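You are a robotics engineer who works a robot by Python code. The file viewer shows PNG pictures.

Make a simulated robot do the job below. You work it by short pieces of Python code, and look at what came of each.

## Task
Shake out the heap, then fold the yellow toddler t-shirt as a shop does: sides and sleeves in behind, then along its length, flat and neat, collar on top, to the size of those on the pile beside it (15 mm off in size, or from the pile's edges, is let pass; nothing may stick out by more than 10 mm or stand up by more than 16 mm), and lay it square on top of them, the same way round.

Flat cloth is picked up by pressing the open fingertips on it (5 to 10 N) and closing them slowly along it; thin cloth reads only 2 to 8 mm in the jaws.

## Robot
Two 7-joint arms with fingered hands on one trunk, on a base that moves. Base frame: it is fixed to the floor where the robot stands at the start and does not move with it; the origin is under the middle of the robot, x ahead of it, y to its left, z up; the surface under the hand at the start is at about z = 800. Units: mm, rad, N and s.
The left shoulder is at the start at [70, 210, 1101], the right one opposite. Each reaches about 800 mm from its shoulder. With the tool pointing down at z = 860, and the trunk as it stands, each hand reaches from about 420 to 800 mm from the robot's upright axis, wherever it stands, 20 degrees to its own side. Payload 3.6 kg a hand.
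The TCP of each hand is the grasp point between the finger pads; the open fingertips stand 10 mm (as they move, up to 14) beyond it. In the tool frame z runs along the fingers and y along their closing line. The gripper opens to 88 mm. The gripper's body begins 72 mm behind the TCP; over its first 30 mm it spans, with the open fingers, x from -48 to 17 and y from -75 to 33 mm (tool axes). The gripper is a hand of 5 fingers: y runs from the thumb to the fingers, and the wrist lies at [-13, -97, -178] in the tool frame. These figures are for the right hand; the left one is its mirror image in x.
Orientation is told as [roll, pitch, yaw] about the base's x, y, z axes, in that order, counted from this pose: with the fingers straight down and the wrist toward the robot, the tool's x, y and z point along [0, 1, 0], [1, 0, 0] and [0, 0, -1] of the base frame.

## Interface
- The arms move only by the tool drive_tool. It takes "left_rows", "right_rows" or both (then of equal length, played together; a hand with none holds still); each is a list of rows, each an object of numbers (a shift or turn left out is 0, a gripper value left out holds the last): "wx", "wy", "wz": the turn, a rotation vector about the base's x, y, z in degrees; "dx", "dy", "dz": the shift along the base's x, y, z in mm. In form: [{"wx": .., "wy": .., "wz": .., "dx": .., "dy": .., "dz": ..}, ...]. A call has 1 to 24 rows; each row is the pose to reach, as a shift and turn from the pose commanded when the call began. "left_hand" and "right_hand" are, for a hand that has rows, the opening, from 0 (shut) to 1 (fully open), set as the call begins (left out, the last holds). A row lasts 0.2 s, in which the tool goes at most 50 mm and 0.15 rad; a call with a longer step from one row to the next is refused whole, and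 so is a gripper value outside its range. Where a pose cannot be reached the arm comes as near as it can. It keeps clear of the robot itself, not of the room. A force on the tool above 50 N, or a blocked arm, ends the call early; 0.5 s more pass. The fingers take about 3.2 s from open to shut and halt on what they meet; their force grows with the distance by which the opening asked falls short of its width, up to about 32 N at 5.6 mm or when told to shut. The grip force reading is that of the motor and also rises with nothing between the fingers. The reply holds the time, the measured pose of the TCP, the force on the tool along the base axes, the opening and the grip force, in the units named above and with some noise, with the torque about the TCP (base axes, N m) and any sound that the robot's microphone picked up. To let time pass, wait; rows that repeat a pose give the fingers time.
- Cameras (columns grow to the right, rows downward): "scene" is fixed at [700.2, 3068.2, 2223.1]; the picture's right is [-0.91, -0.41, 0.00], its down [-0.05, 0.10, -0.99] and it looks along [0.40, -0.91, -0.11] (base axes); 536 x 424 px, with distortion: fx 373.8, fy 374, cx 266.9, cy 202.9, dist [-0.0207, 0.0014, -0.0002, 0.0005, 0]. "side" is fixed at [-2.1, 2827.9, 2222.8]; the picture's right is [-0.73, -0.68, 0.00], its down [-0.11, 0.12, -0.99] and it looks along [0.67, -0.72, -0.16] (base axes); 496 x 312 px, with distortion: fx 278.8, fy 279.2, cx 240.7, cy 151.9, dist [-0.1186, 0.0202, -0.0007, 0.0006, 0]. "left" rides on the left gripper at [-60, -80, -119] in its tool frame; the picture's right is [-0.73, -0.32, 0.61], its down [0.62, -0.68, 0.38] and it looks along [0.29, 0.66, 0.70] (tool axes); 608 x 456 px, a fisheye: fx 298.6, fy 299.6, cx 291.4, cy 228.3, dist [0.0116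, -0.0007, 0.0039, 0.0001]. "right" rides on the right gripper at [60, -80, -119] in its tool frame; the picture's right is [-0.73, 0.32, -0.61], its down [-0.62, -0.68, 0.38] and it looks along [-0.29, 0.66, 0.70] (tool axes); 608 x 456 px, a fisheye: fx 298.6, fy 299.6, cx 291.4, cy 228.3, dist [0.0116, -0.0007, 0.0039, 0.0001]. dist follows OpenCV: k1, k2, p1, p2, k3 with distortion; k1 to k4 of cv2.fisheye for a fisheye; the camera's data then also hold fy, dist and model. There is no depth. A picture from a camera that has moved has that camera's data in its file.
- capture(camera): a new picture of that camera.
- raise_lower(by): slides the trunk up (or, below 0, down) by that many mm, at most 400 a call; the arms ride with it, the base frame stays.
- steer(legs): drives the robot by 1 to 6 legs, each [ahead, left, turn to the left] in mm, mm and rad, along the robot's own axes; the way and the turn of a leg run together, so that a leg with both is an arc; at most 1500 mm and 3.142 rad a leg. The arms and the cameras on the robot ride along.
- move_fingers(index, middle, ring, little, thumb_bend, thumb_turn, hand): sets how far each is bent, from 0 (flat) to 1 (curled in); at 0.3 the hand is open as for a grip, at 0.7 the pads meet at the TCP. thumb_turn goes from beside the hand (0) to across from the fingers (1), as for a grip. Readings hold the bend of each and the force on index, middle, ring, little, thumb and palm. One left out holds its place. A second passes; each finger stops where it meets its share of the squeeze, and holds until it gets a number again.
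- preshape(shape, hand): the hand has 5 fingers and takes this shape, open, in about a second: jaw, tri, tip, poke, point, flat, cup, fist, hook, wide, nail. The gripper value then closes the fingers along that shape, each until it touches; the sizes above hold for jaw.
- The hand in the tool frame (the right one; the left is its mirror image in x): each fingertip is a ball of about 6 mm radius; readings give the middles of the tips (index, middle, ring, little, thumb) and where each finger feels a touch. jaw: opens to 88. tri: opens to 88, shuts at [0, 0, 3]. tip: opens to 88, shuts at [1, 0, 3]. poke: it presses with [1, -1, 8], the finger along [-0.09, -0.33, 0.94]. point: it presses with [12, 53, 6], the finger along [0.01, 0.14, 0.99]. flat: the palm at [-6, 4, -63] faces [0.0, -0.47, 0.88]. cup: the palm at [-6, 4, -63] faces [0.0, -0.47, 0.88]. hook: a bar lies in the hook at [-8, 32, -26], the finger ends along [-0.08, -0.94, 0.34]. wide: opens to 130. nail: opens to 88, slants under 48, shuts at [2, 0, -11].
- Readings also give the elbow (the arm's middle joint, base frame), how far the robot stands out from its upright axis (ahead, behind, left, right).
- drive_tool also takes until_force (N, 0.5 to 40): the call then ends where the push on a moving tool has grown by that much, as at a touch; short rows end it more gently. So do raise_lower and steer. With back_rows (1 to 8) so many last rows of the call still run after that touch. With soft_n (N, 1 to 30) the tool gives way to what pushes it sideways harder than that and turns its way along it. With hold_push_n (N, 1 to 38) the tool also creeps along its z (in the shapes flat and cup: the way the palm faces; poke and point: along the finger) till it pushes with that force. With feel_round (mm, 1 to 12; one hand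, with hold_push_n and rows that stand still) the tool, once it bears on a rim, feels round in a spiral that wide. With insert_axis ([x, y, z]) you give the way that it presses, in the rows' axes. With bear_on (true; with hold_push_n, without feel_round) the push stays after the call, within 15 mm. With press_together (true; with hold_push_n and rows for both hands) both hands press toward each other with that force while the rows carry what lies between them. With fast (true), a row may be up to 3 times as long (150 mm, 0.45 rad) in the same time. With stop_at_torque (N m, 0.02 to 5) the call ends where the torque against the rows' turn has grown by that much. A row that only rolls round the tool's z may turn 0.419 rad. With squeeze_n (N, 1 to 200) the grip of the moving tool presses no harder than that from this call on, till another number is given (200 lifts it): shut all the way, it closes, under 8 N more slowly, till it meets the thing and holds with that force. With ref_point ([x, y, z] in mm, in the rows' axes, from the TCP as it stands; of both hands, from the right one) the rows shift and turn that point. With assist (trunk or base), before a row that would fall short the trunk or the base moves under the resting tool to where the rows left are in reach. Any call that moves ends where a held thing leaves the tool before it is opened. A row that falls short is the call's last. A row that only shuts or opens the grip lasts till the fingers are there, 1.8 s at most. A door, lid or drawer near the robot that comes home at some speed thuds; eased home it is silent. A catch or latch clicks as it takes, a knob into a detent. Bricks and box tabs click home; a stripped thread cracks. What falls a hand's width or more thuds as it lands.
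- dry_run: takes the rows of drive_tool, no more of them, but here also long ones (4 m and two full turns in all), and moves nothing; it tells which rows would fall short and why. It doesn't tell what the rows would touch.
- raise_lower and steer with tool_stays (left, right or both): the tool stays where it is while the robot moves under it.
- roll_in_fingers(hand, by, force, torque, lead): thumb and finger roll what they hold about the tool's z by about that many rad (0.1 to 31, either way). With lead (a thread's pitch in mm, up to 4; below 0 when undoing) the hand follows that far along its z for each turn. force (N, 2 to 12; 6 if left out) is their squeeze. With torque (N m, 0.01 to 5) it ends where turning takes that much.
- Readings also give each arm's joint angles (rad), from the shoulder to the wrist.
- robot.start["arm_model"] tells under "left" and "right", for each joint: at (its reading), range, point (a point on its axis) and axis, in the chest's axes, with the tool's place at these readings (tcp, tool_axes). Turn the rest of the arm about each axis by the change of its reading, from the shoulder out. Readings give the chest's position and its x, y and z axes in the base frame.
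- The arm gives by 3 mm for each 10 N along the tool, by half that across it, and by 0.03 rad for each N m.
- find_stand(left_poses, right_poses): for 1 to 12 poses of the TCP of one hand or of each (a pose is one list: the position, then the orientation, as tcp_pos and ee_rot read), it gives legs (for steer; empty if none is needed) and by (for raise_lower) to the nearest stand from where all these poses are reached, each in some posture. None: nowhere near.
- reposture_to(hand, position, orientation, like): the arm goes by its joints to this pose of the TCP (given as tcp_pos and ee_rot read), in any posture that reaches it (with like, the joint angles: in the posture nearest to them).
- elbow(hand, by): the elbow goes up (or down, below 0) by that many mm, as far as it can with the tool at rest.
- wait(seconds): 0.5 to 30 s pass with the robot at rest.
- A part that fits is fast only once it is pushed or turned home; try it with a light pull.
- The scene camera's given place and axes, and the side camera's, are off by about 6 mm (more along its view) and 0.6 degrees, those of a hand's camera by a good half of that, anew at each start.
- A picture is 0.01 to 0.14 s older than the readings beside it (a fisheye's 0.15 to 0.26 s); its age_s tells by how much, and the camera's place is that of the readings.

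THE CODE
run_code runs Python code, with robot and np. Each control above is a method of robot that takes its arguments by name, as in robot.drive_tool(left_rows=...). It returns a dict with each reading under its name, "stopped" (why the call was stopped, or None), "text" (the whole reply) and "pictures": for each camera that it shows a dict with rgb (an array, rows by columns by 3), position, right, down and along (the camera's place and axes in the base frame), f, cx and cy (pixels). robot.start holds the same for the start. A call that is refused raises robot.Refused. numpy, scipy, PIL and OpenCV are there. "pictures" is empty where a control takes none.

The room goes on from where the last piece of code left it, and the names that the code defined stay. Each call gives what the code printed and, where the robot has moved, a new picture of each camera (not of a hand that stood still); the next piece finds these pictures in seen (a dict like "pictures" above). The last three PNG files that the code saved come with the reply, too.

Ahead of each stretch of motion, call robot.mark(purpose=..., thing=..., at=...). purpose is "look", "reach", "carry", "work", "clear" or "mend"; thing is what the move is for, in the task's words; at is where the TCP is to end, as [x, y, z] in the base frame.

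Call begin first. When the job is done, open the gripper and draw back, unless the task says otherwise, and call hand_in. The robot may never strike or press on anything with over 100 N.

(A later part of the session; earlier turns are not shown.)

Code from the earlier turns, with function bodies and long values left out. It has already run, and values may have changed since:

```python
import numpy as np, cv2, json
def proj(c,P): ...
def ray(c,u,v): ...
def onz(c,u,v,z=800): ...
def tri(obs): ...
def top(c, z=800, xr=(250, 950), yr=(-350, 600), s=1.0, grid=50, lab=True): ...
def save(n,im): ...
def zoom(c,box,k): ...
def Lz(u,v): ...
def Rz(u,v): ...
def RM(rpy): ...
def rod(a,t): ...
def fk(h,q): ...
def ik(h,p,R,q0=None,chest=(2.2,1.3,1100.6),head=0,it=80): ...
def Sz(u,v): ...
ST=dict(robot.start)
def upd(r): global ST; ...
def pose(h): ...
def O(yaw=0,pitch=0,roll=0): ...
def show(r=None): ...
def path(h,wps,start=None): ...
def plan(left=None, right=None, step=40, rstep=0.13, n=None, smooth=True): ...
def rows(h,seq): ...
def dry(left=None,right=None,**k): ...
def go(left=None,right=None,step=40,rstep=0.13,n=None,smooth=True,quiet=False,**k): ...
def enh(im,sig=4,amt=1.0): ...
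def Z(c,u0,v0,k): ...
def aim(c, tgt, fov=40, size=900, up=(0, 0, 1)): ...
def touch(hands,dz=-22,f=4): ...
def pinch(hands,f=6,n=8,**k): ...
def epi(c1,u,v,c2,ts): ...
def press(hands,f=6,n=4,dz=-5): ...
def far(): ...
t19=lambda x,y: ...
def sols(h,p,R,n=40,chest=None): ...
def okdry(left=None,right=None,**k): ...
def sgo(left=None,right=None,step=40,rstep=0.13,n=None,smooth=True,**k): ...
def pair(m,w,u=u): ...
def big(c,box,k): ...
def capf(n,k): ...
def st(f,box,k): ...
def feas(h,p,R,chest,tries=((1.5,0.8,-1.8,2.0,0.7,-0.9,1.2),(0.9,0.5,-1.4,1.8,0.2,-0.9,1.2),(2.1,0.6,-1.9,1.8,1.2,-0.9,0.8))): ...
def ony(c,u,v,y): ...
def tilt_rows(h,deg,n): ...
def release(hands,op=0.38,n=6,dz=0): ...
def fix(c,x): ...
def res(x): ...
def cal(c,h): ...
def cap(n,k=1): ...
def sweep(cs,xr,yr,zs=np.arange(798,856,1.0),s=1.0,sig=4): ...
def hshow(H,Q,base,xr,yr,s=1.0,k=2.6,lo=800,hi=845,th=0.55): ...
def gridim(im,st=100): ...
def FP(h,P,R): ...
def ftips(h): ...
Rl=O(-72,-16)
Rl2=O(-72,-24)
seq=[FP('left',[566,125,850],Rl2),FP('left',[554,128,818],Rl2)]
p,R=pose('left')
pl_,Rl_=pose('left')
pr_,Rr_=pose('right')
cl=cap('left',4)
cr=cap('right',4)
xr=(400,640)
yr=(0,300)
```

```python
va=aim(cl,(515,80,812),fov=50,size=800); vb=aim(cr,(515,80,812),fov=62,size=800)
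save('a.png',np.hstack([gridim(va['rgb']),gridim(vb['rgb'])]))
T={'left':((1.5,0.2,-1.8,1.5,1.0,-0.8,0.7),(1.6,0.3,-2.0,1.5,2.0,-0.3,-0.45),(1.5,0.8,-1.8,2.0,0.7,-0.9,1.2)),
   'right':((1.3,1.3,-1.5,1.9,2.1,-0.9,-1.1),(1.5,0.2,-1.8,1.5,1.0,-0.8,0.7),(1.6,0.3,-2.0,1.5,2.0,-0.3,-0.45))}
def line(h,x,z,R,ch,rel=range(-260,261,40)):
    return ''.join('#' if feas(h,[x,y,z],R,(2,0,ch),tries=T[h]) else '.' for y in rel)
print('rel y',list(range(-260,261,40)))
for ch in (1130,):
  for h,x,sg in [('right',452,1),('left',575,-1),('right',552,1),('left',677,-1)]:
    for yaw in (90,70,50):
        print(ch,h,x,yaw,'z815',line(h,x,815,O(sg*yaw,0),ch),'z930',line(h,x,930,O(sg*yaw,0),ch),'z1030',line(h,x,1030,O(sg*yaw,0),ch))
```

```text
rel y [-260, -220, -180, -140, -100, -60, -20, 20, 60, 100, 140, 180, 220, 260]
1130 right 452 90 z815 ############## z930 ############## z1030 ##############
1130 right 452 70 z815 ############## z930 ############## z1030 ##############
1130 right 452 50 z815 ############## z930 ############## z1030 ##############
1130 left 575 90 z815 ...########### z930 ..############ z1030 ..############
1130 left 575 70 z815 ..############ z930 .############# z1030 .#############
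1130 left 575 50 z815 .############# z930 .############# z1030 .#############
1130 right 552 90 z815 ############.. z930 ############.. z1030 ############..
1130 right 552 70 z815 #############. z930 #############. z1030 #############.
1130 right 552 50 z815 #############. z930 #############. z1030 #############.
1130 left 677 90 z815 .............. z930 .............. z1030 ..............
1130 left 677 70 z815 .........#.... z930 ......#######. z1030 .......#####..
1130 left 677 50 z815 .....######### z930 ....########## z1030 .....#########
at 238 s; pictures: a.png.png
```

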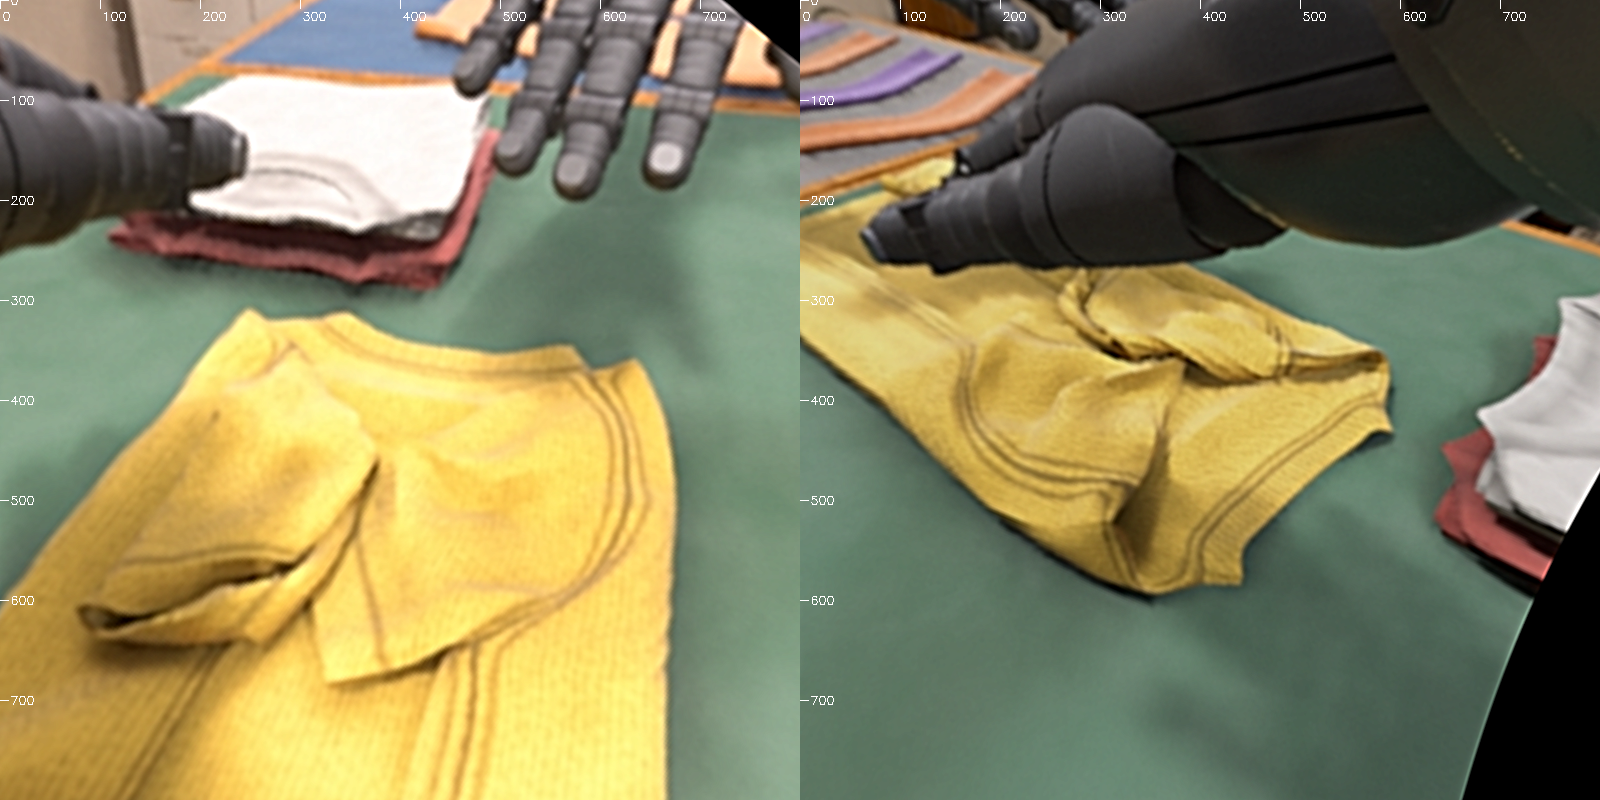

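```python
def OL(yaw,pitch=0,lean=0): return rod(np.array([0,1.,0]),-np.radians(lean))@O(yaw,pitch)
print(OL(-90,0,20)[:,2])
print('rel y',list(range(-260,261,40)))
for ch in (1110,):
  for h,x,sg in [('left',575,-1),('left',675,-1)]:
    for yaw,lean in ((90,15),(80,15),(85,22),(75,22)):
        print(ch,h,x,yaw,lean,'z815',line(h,x,815 if x<600 else 840,OL(sg*yaw,0,lean),ch),'z930',line(h,x,930,OL(sg*yaw,0,lean),ch),'z1030',line(h,x,1040,OL(sg*yaw,0,lean),ch))
for pit in (-30,-15,15):
    print(pit,line('left',675,850,OL(-80,pit,18),1110),line('right',552,850,OL(85,-pit,0),1110))
```

```text
[ 0.3  0.  -0.9]
rel y [-260, -220, -180, -140, -100, -60, -20, 20, 60, 100, 140, 180, 220, 260]
1110 left 575 90 15 z815 .############# z930 .############# z1030 .#############
1110 left 575 80 15 z815 .############# z930 .############# z1030 .#############
1110 left 575 85 22 z815 .############# z930 ############## z1030 .#############
1110 left 575 75 22 z815 ############## z930 ############## z1030 ##############
1110 left 675 90 15 z815 ......######## z930 .....######### z1030 ......#######.
1110 left 675 80 15 z815 ....########## z930 ....########## z1030 ....##########
1110 left 675 85 22 z815 ....########## z930 ...########### z1030 ....##########
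1110 left 675 75 22 z815 ...########### z930 ...########### z1030 ...###########
-30 ....########.. ##########....
-15 ...########### ###########...
15 .....######### ##############
at 238 s; pictures: none, as the robot has not moved
```

```python
robot.mark(purpose='reach',thing='hem of the yellow t-shirt',at=[575,395,860])
upd(robot.preshape(shape='tip',hand='left')); upd(robot.preshape(shape='tip',hand='right'))
RL=OL(-82,-9,17); RR=OL(85,2,8)
for nm,k in [('L hem',dict(left=[([577,398,860],RL),([577,398,812],RL)])),('R hem',dict(right=[([450,200,890],RR),([452,398,860],RR),([452,398,812],RR)])),('L end',dict(left=[([572,28,830],OL(-82,0,17))]))]:
    print(nm,okdry(**k))
```

```text
L hem True
DRY: right hand would fall short: row 9, 10, 11, 12 (row 9: the arm would meet the other arm; short by 14.0 mm and 0.0 rad; the last pose is in reach with the trunk moved by 50.0 mm; with assist the robot looks for a place from which the rows are in reach)
R hem False
L end True
at 239 s; pictures: scene, right, left, side
```

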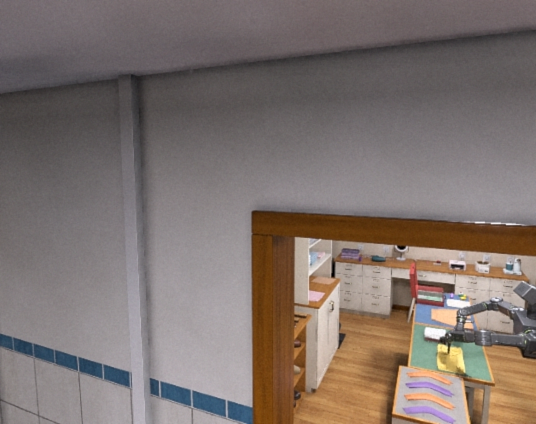

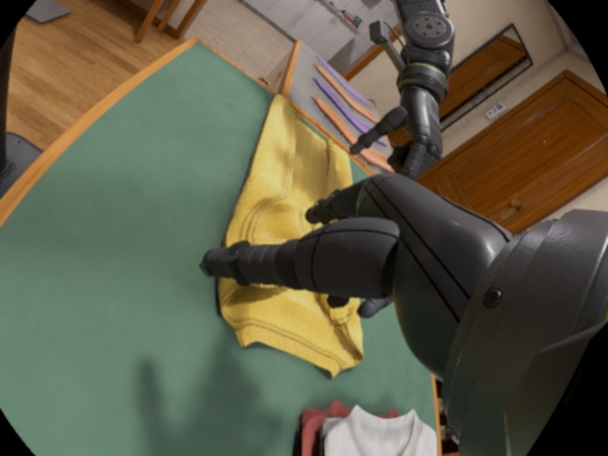

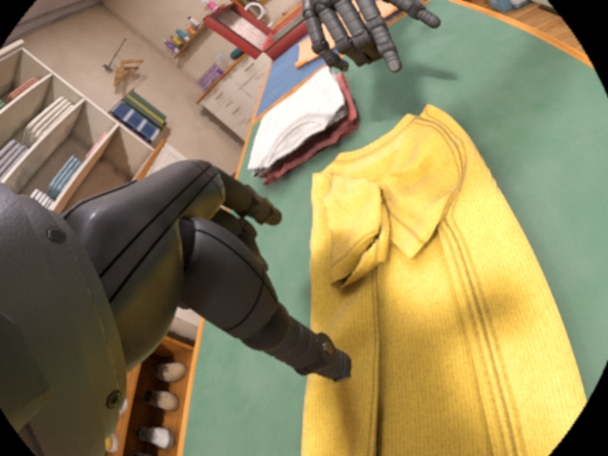

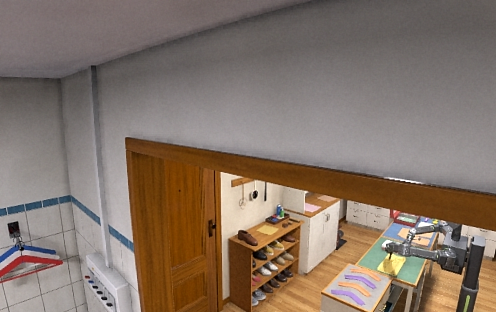

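```python
def tst(RL,RR,xl=577,xr_=452):
    a=okdry(left=[([570,380,890],RL),([xl,398,860],RL),([xl,398,812],RL)],right=[([450,200,890],RR),([xr_,398,860],RR),([xr_,398,812],RR)])
    return a
print(tst(RL,RR))
print(tst(OL(-85,-9,10),OL(85,2,10)))
print(tst(OL(-85,-9,17),OL(85,2,17)))
print(tst(OL(-88,-9,0),OL(85,2,5)))
```

```text
True
True
True
True
at 239 s; pictures: scene, side
```

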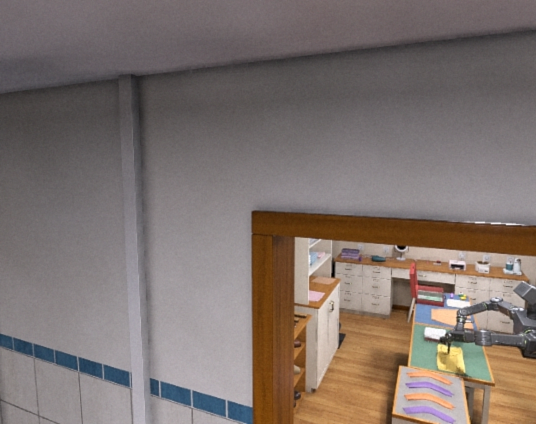

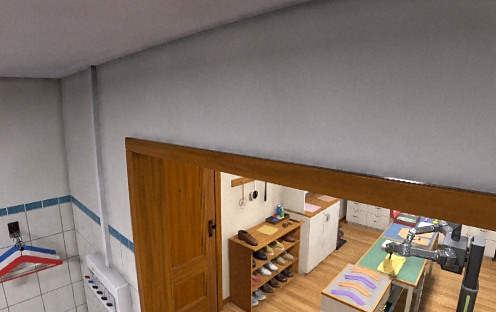

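```python
RL=OL(-88,-8,10); RR=OL(88,2,6)
sgo(left=[([568,345,900],OL(-80,-9,6))],right=[([448,250,900],OL(85,-2,4))],step=40,left_hand=0.36,right_hand=0.36,quiet=True)
cl1=cap('left',4); cr1=cap('right',4)
sgo(left=[([575,400,862],RL)],right=[([452,385,862],RR)],step=40)
cl2=cap('left',4); cr2=cap('right',4)
xr=(400,640);yr=(230,450)
save('a.png',np.hstack([top(cr1,z=806,xr=xr,yr=yr,s=3),top(cl2,z=806,xr=xr,yr=yr,s=3)]))
save('b.png',np.hstack([top(cr2,z=806,xr=xr,yr=yr,s=3),top(cl1,z=806,xr=xr,yr=(0,220),s=3)]))
print(ftips('left'),ftips('right'))
```

```text
t 243.3 stopped None base [-2.2, 275.1, -0.002] chest z 1130.4
  left [574.0, 399.8, 861.7] [ 10.1  -8.1 -89.6] F [-0.3, -0.1, -0.1] w 33.0 g 0.1 [0.1, 0.0, 0.0, 0.0, 0.0, 0.0] q [1.445, 0.749, -1.71, 1.408, 2.217, -0.792, -1.306]
  right [452.0, 384.7, 862.3] [-5.7  2.  87.9] F [-1.0, -0.2, -0.2] w 31.5 g 0.1 [0.0, 0.0, 0.1, 0.1, 0.1, 0.0] q [1.447, 0.264, -1.693, 1.676, 1.405, -0.813, -0.127]
  >> ["left joints allow a turn about the tool's z of: [1.047, -0.524]", "right joints allow a turn about the tool's z of: [2.094, -1.396]"]
[[575. 378. 862.]
 [575. 409. 901.]
 [587. 413. 909.]
 [596. 415. 917.]
 [575. 422. 857.]] [[453. 407. 859.]
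 [455. 383. 903.]
 [468. 380. 910.]
 [477. 379. 917.]
 [451. 363. 861.]]
at 243 s; pictures: scene, right, left, side, a.png.png, b.png.png
```

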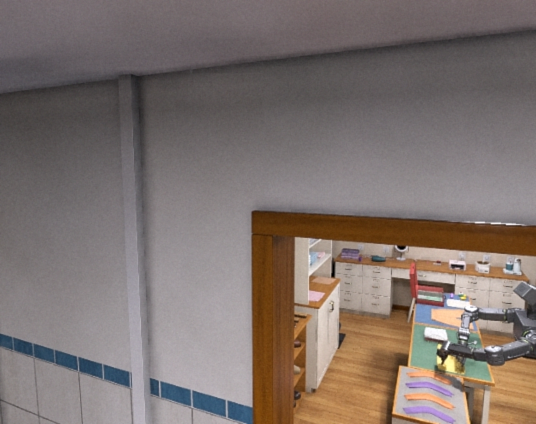

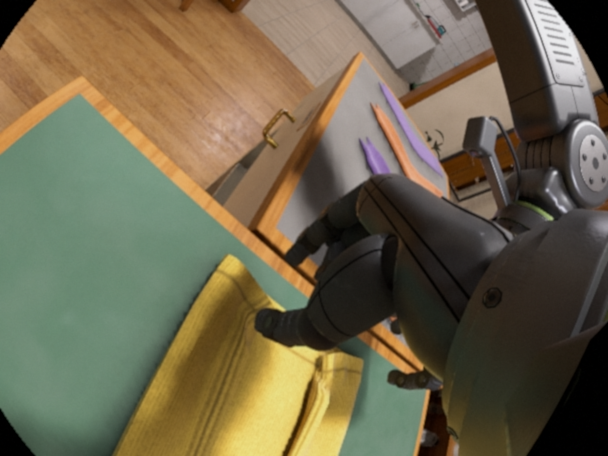

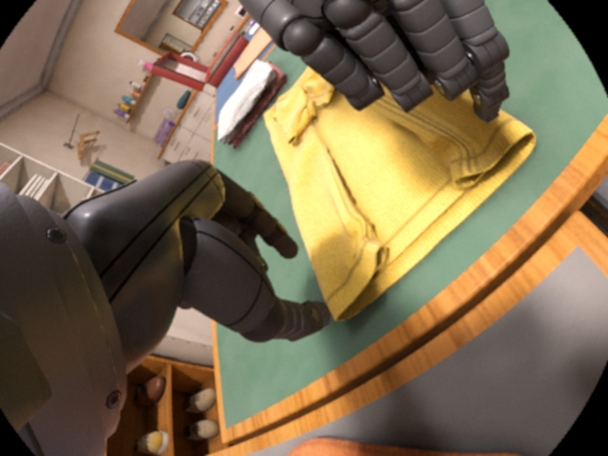

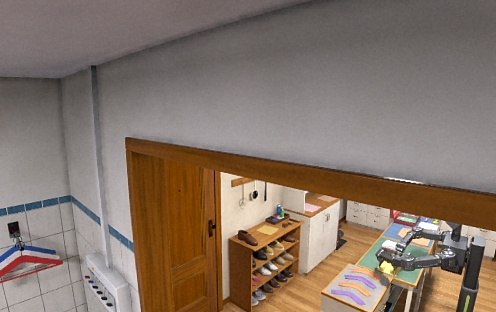

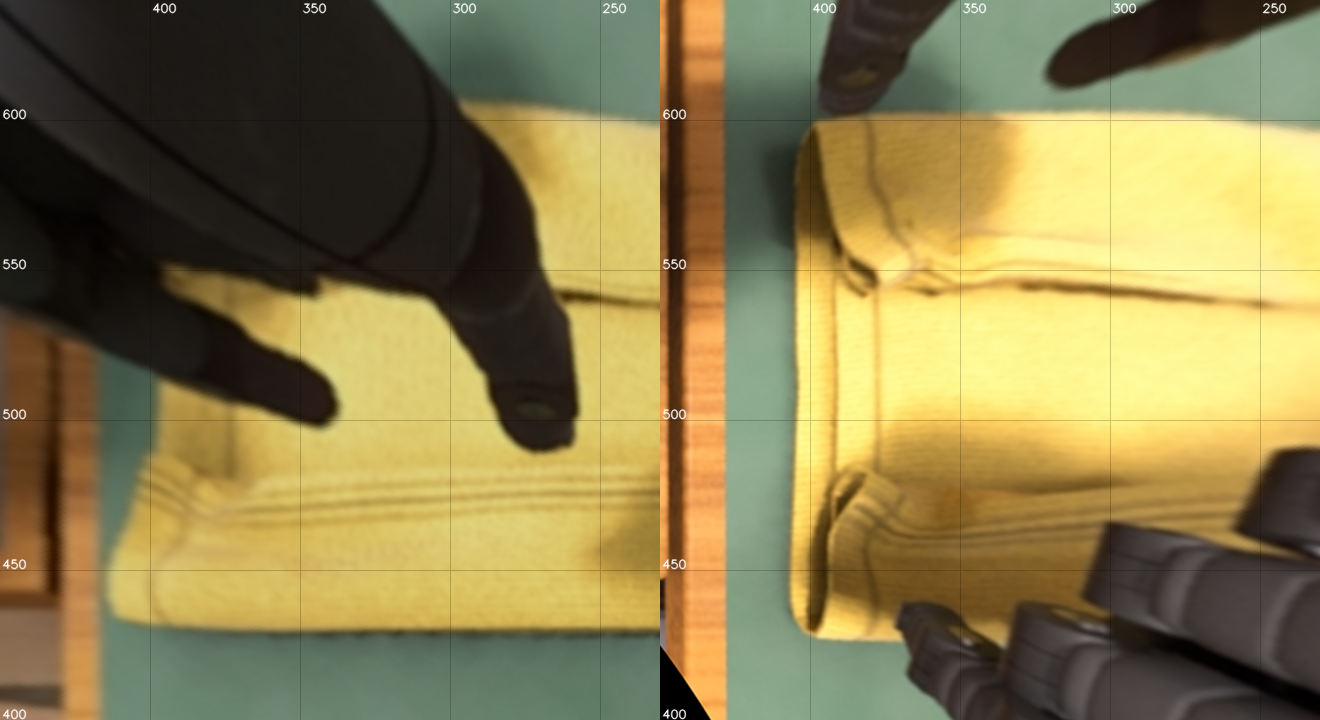

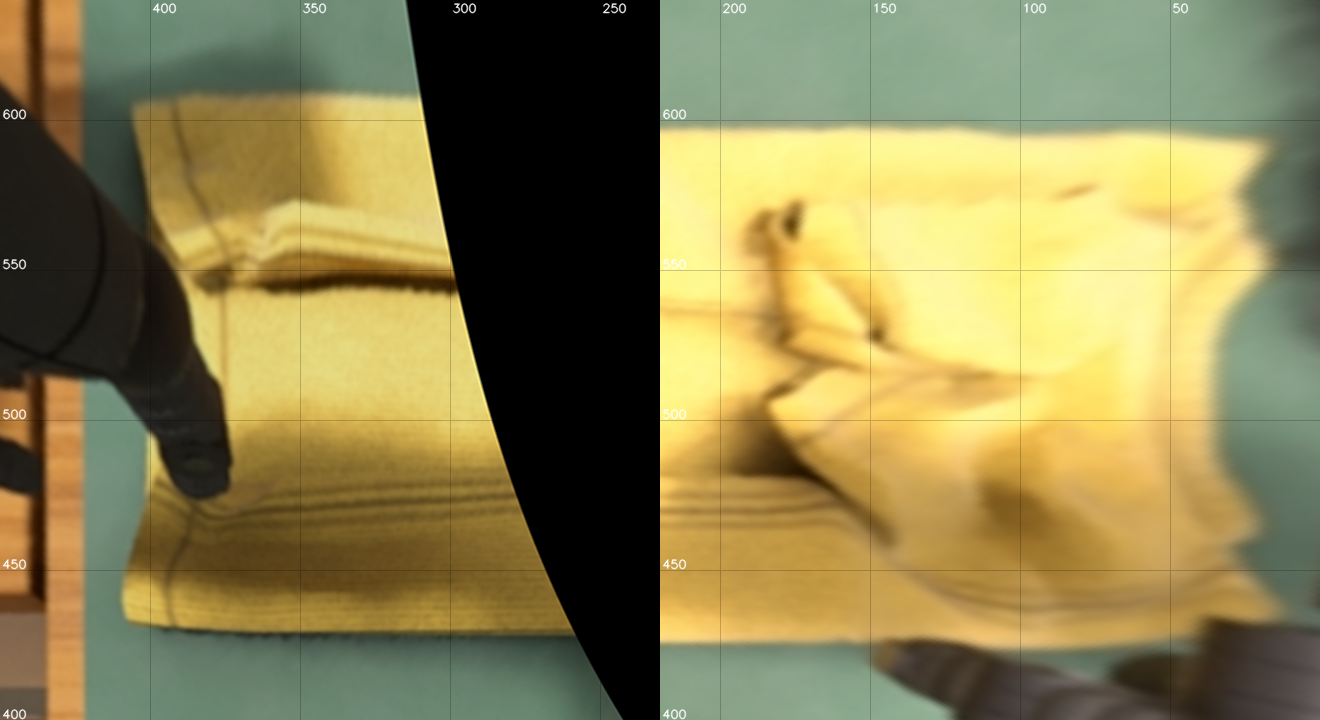

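```python
va=aim(cl2,(515,390,805),fov=80,size=1200)
save('a.png',gridim(va['rgb'][300:900]))
save('b.png',np.hstack([top(cl2,z=802,xr=(400,640),yr=(340,440),s=4,grid=20),top(cl2,z=812,xr=(400,640),yr=(340,440),s=4,grid=20),top(cr2,z=812,xr=(400,640),yr=(340,440),s=4,grid=20)]))
```

```text
at 243 s; pictures: a.png.png, b.png.png
```

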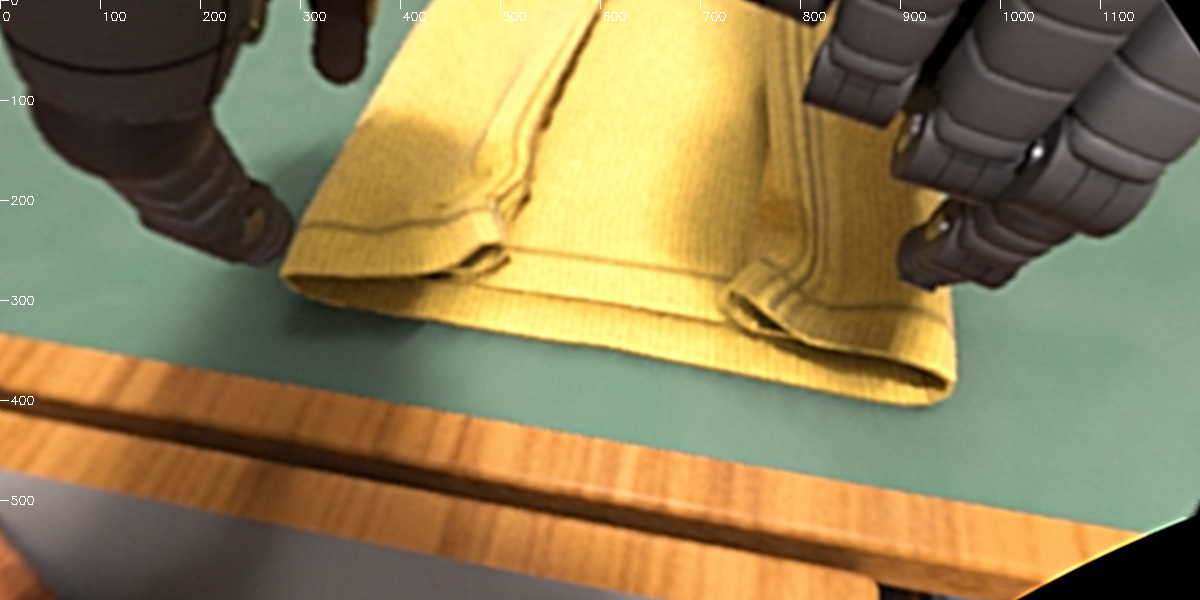

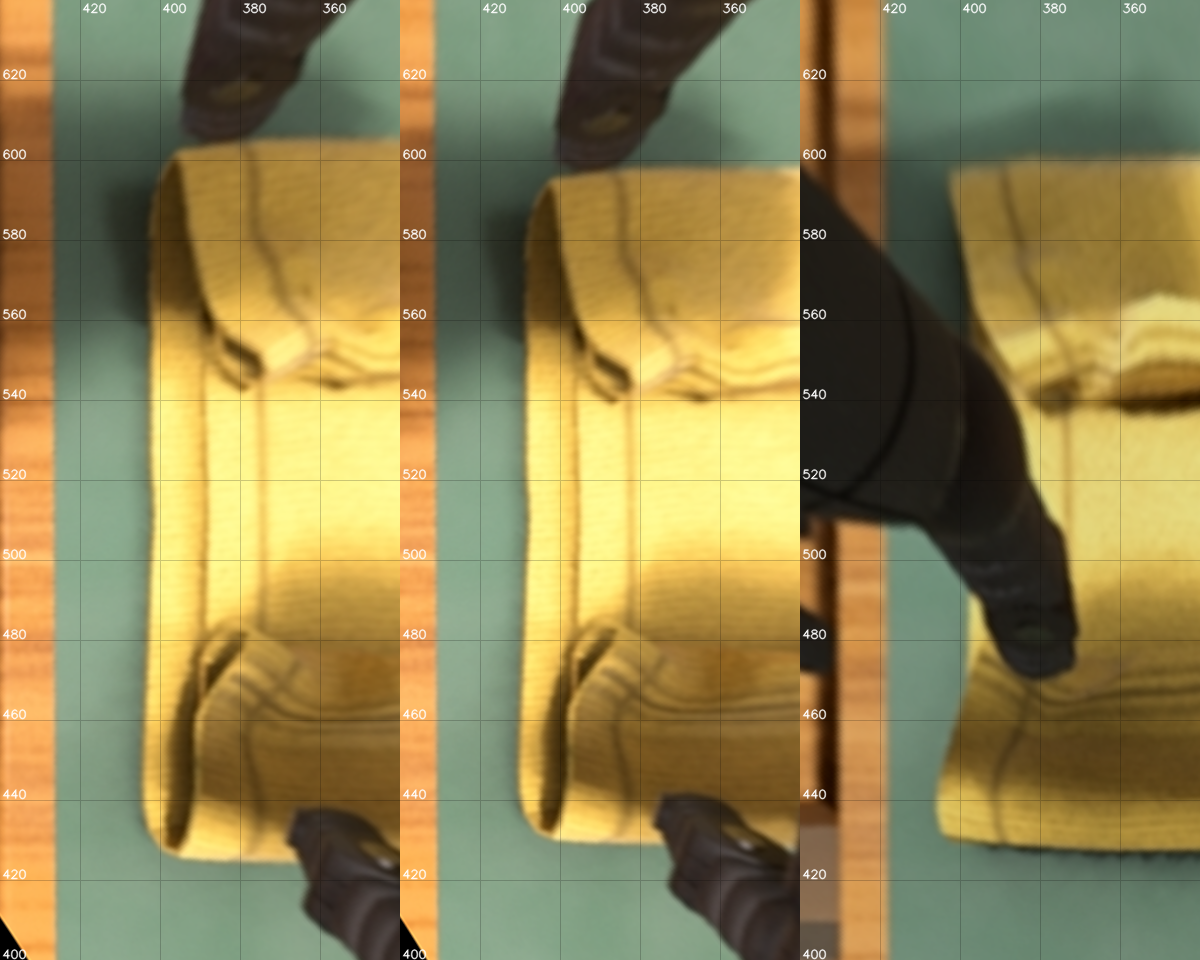

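```python
RL=OL(-88,-8,10); RR=OL(88,4.5,6)
robot.mark(purpose='reach',thing='hem corners of the yellow t-shirt',at=[576,391,812])
sgo(left=[([576,392,835],RL),([575,392,819],RL)],right=[([452,391,835],RR),([451,391,819],RR)],step=20,quiet=True)
press(['left','right'],f=5)
print(ftips('left')[[0,4]],ftips('right')[[0,4]])
c1=cap('left',2); c2=cap('right',2)
robot.mark(purpose='work',thing='hem corners of the yellow t-shirt',at=[576,391,812])
pinch(['left','right'],f=5,n=6,squeeze_n=12)
cl=cap('left',3); cr=cap('right',3)
save('a.png',np.vstack([np.hstack([aim(c,(520,390,810),fov=85,size=700)['rgb'][100:600] for c in cc]) for cc in [(c1,c2),(cl,cr)]]))
```

```text
t 246.1 stopped None base [-2.2, 275.2, -0.002] chest z 1131.3
  left [575.9, 391.0, 812.8] [ 10.2  -8.  -89.6] F [-1.1, 1.4, 6.2] w 33.5 g 0.1 [0.1, 0.0, 0.0, 0.1, 6.1, 0.0] q [1.335, 0.684, -1.695, 1.314, 2.213, -0.749, -1.388]
  right [451.7, 390.7, 812.6] [-6.3  3.9 87.5] F [-0.1, 0.5, 7.5] w 32.0 g 0.1 [6.2, 0.1, 0.0, 0.0, 0.1, 0.1] q [1.384, 0.206, -1.768, 1.59, 1.33, -0.756, -0.119]
  >> ["left joints allow a turn about the tool's z of: [1.047, -0.524]", "right joints allow a turn about the tool's z of: [1.92, -1.222]"]
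[[577. 369. 813.]
 [576. 413. 808.]] [[452. 412. 808.]
 [451. 369. 812.]]
t 249.8 stopped None base [-2.1, 275.2, -0.002] chest z 1131.1
  left [575.9, 390.8, 811.8] [ 10.4  -8.4 -89.6] F [-1.1, 2.0, 6.2] w 0.0 g 12.2 [0.0, 0.1, 0.0, 0.1, 2.5, 0.0] q [1.325, 0.688, -1.686, 1.316, 2.215, -0.744, -1.395]
  right [451.0, 390.0, 812.6] [-6.3  4.2 87.5] F [-0.3, -0.6, 5.2] w 0.0 g 12.0 [0.0, 0.0, 0.1, 0.1, 0.0, 0.0] q [1.386, 0.204, -1.768, 1.593, 1.328, -0.763, -0.113]
  >> ["left joints allow a turn about the tool's z of: [1.047, -0.524]", "right joints allow a turn about the tool's z of: [1.92, -1.222]"]
at 250 s; pictures: scene, right, left, side, a.png.png
```

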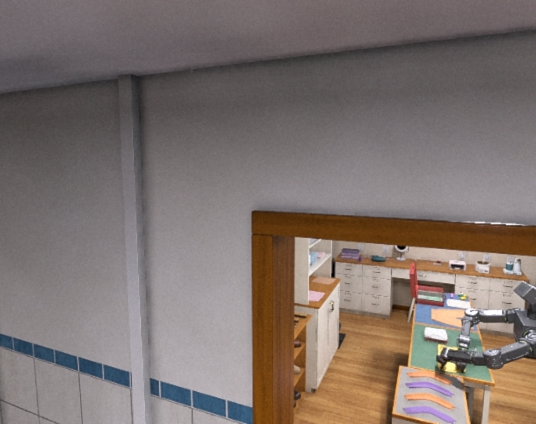

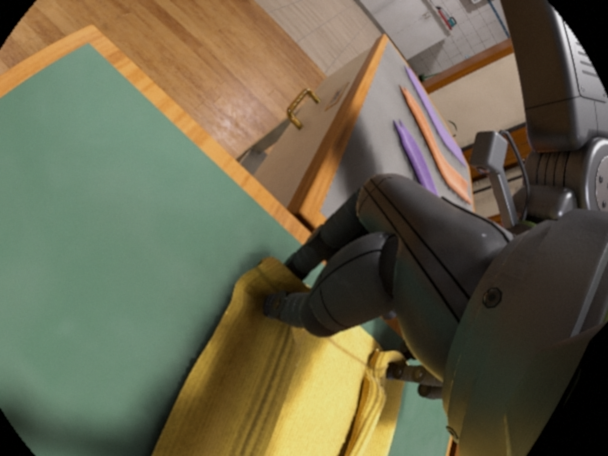

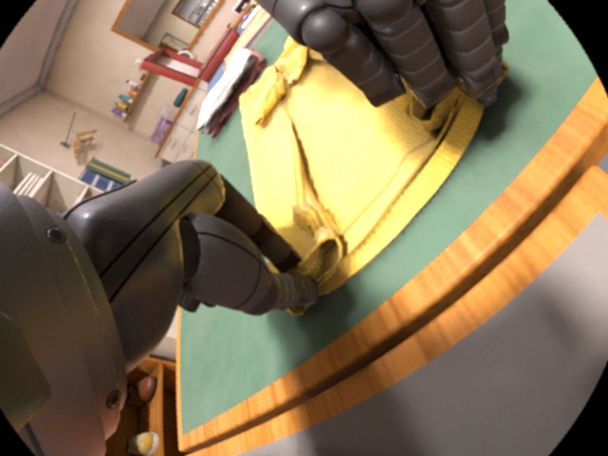

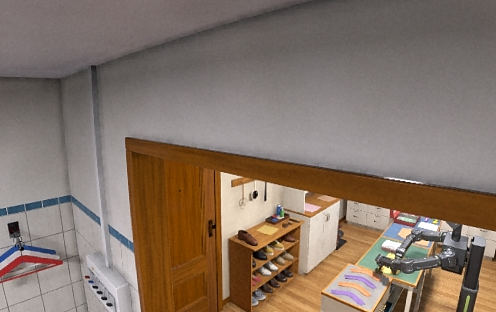

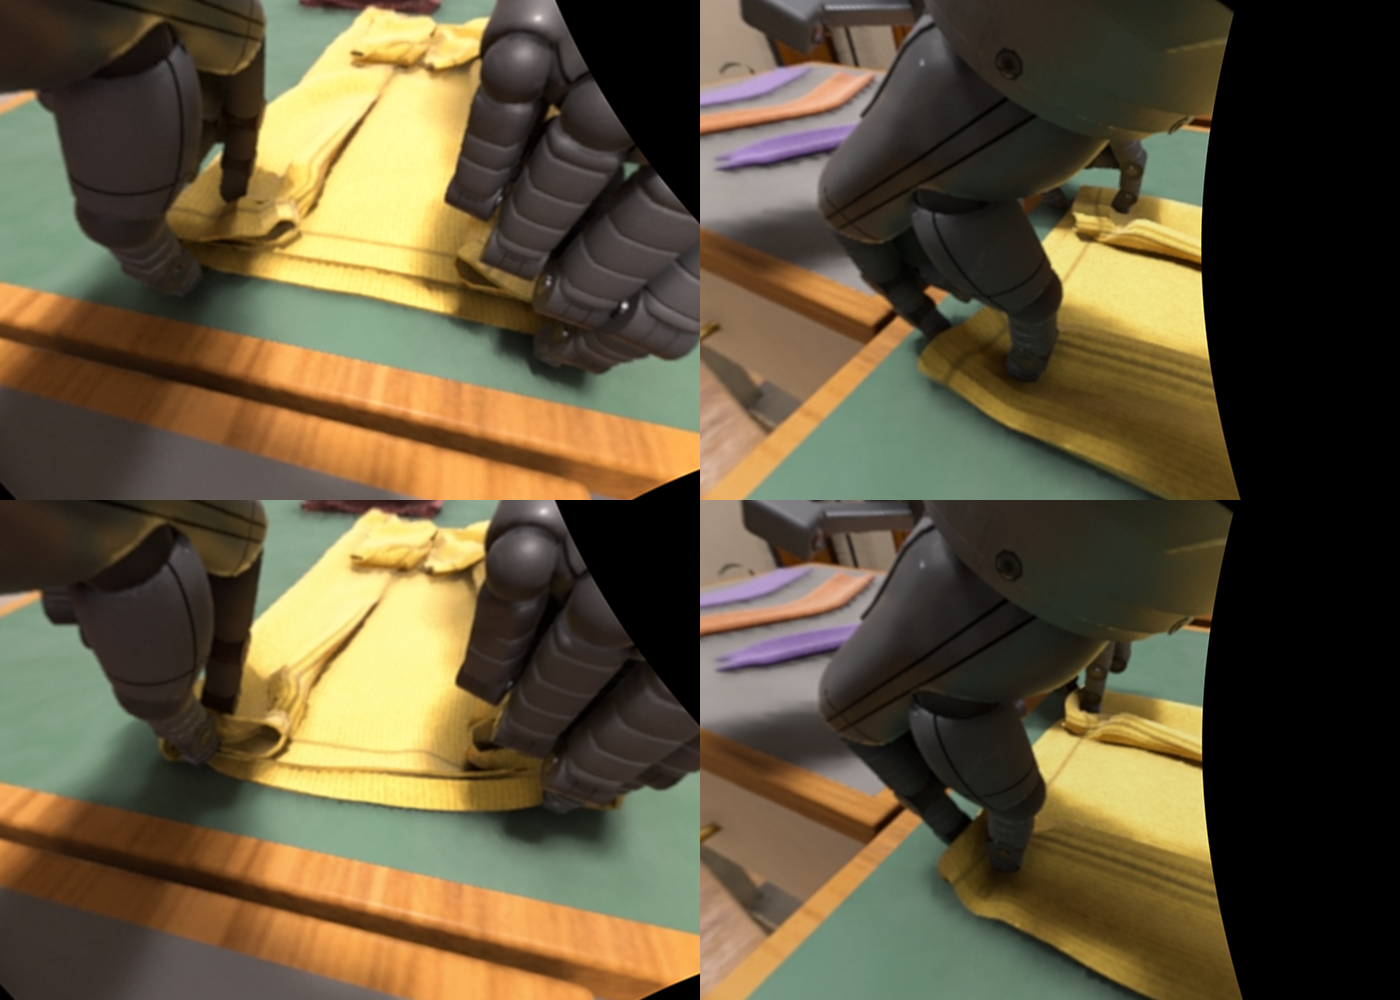

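```python
robot.mark(purpose='work',thing='fold the yellow t-shirt along its length',at=[576,380,852])
sgo(left=[([576,389,826],RL),([576,380,852],RL)],right=[([451,389,826],RR),([451,380,852],RR)],step=12)
cl=cap('left',3); cr=cap('right',3)
save('a.png',np.hstack([enh(aim(c,(520,380,835),fov=85,size=800)['rgb']) for c in (cl,cr)]))
```

```text
t 251.7 stopped None base [-2.2, 275.2, -0.002] chest z 1131.0
  left [576.6, 380.2, 849.5] [  9.6  -8.1 -89.5] F [0.0, -0.4, 0.2] w 0.0 g 6.1 [0.1, 0.1, 0.0, 0.1, 0.0, 0.1] q [1.403, 0.695, -1.684, 1.377, 2.176, -0.778, -1.276]
  right [451.6, 380.3, 850.1] [-5.8  4.4 87.5] F [-0.7, 0.0, -0.4] w 0.0 g 12.0 [0.0, 0.1, 0.0, 0.0, 0.0, 0.0] q [1.447, 0.25, -1.721, 1.665, 1.388, -0.827, -0.11]
  >> ["left joints allow a turn about the tool's z of: [0.873, -0.524]", "right joints allow a turn about the tool's z of: [1.92, -1.222]"]
at 252 s; pictures: scene, right, left, side, a.png.png
```

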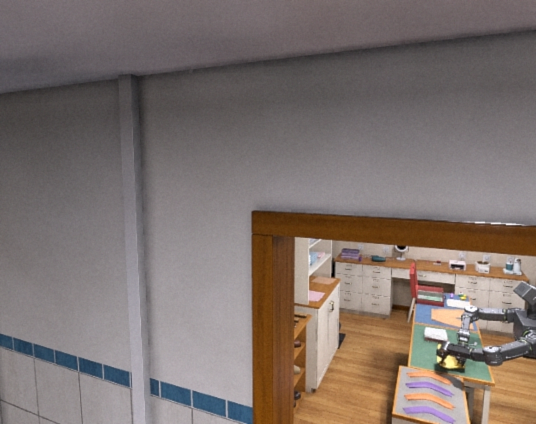

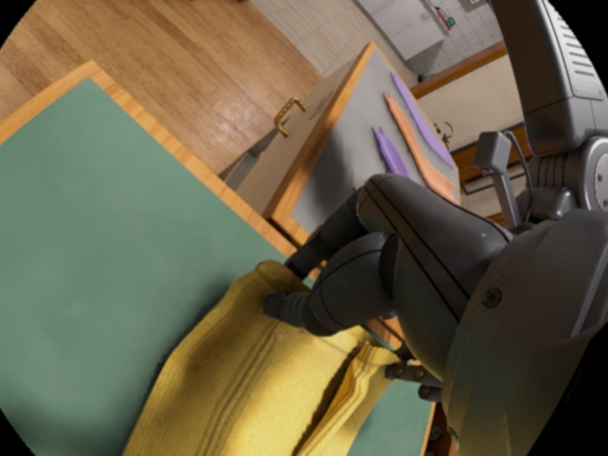

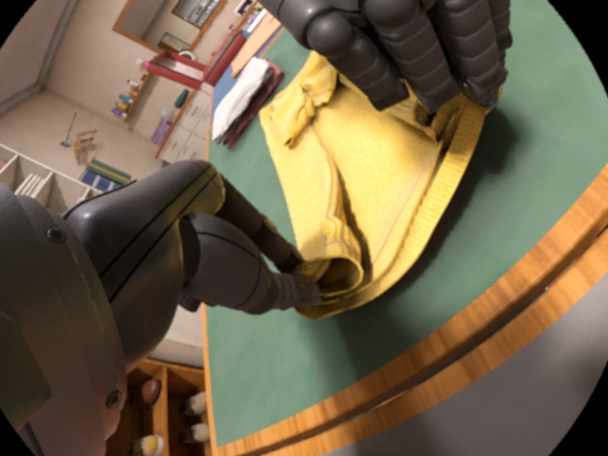

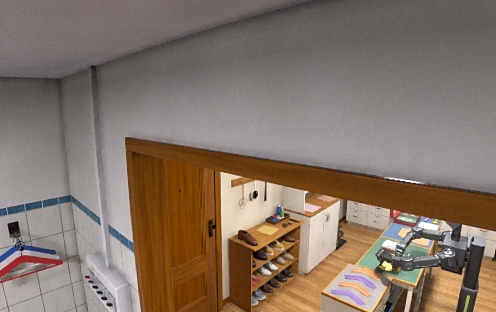

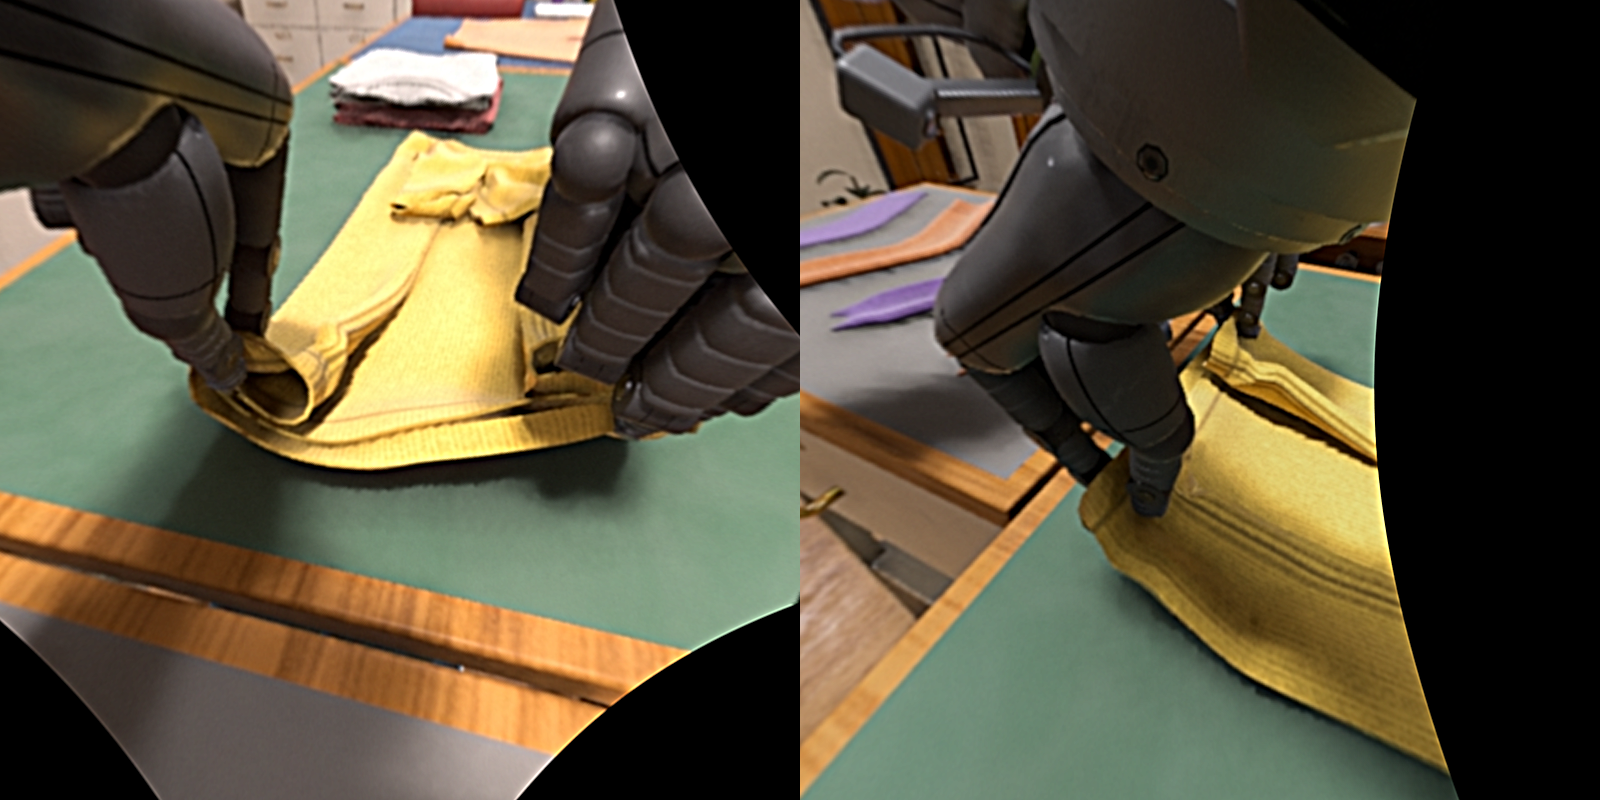

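```python
pl_,_=pose('left'); pr_,_=pose('right')
save('a.png',np.hstack([enh(aim(cl,pl_+[-5,0,-8],fov=38,size=800)['rgb']),enh(aim(cl,pr_+[15,0,-8],fov=40,size=800)['rgb'])]))
save('b.png',np.hstack([enh(aim(cr,pl_+[-10,0,-8],fov=25,size=800)['rgb']),enh(aim(cr,pr_+[0,0,-8],fov=38,size=800)['rgb'])]))
print(ST['left_fingertips'],ST['right_fingertips'])
```

```text
[[-1.9, 3.5, 3.5], [7.5, -1.4, -47.7], [21.3, -3.7, -54.9], [31.6, -4.1, -58.9], [-0.3, -8.4, 3.1]] [[2.2, 1.1, 3.7], [-7.0, -2.1, -48.9], [-21.6, -2.9, -54.3], [-30.8, -4.8, -58.6], [-1.3, -12.3, 2.4]]
at 252 s; pictures: a.png.png, b.png.png
```

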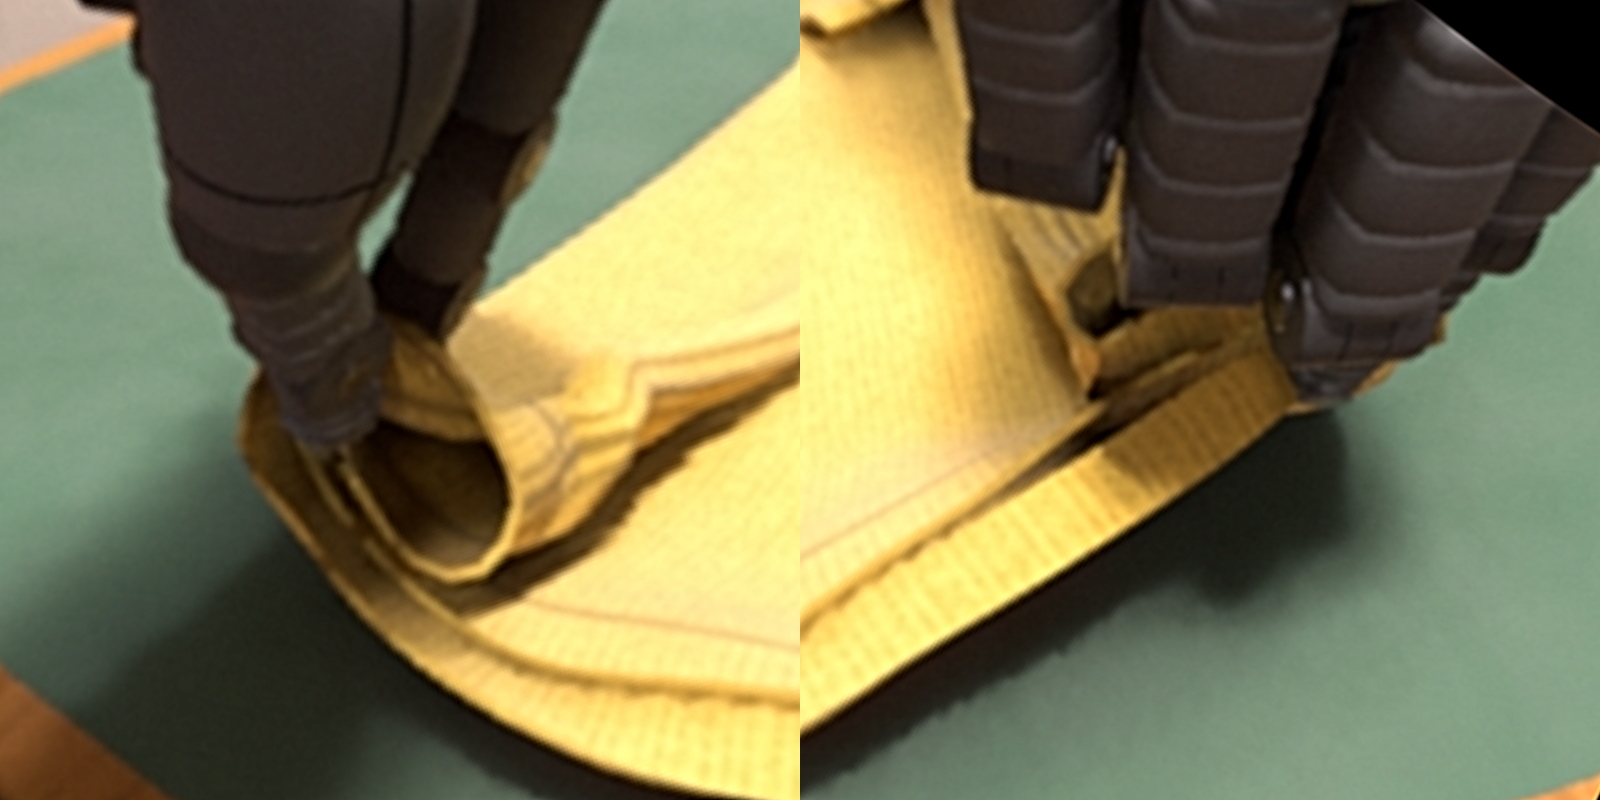

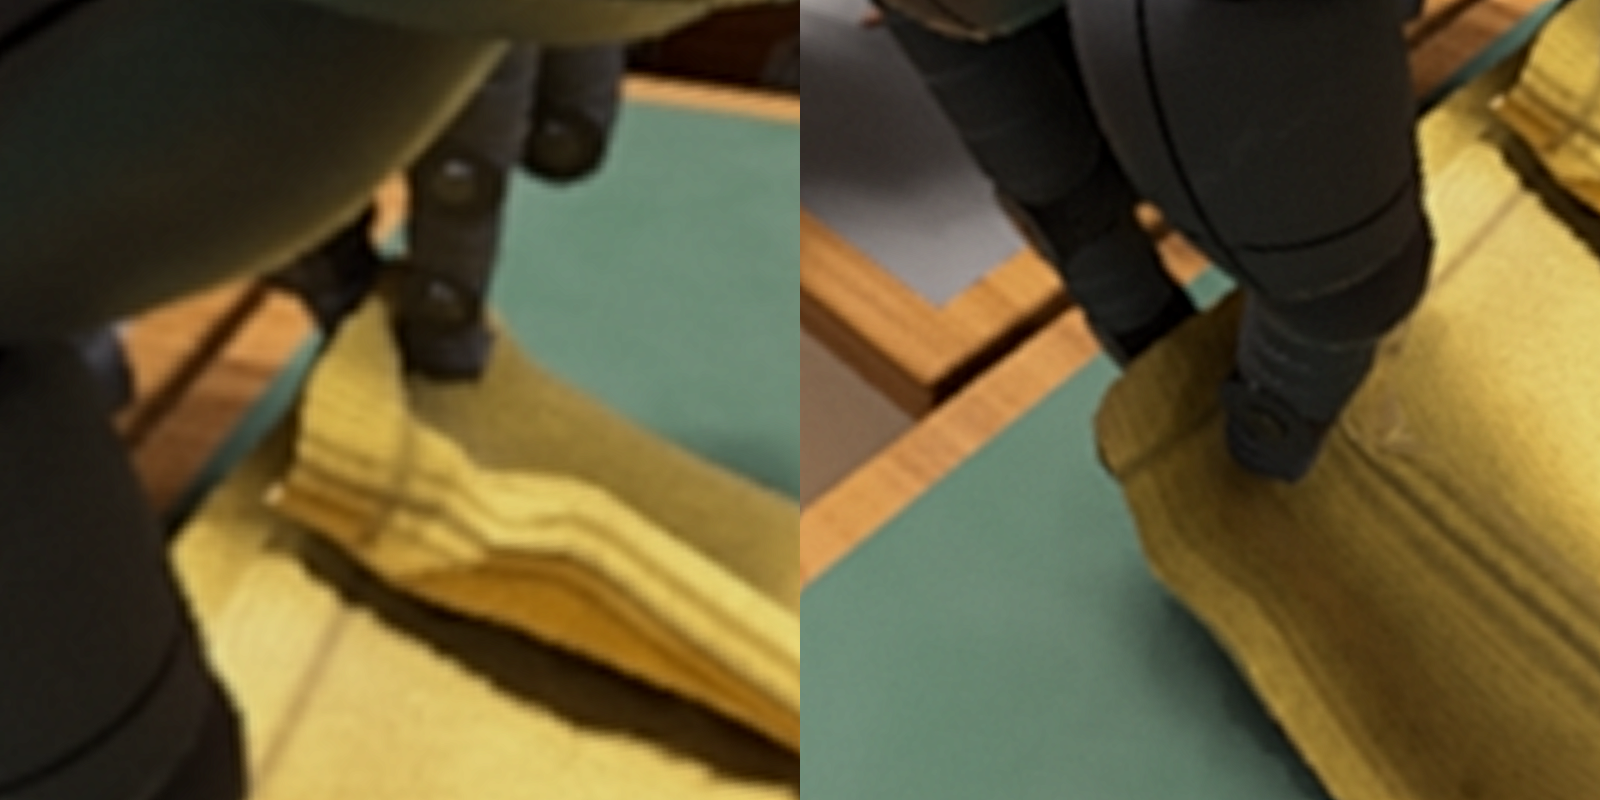

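```python
def gap(h):
    f=np.array(ST[h+'_fingertips']); return round(float(np.linalg.norm(f[0]-f[4])),1)
robot.mark(purpose='mend',thing='far hem corner of the yellow t-shirt',at=[576,391,820])
sgo(left=[([576,391,832],RL),([576,396,819],RL)],right=[([451,391,832],RR),([451,394,816],RR)],step=14,quiet=True)
sgo(left=[([576,394,822],RL)],n=4,left_hand=0.5,quiet=True)
RL2=OL(-88,-4.5,10)
sgo(left=[([576,386,840],RL2)],step=14)
cl=cap('left',4); cr=cap('right',4)
save('a.png',np.hstack([enh(aim(cl,(560,395,808),fov=55,size=800)['rgb']),top(cl,z=802,xr=(420,620),yr=(330,440),s=4,grid=20),top(cr,z=808,xr=(420,620),yr=(330,440),s=4,grid=20)]))
print(ftips('left')[[0,4]],gap('right'))
```

```text
t 255.0 stopped None base [-2.2, 275.2, -0.002] chest z 1130.7
  left [576.2, 386.4, 839.6] [ 10.3  -4.6 -88.8] F [-0.2, 0.0, 0.4] w 44.5 g 0.1 [0.0, 0.0, 0.0, 0.0, 0.0, 0.0] q [1.435, 0.691, -1.744, 1.393, 2.122, -0.749, -1.223]
  right [451.0, 393.8, 815.7] [-6.2  4.3 87.5] F [-0.7, 0.4, 0.9] w 0.0 g 11.9 [0.0, 0.0, 0.0, 0.0, 0.0, 0.0] q [1.382, 0.197, -1.751, 1.593, 1.323, -0.782, -0.108]
  >> ["left joints allow a turn about the tool's z of: [1.047, -0.349]"]
[[578. 358. 839.]
 [576. 416. 834.]] 13.9
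at 255 s; pictures: scene, right, left, side, a.png.png
```

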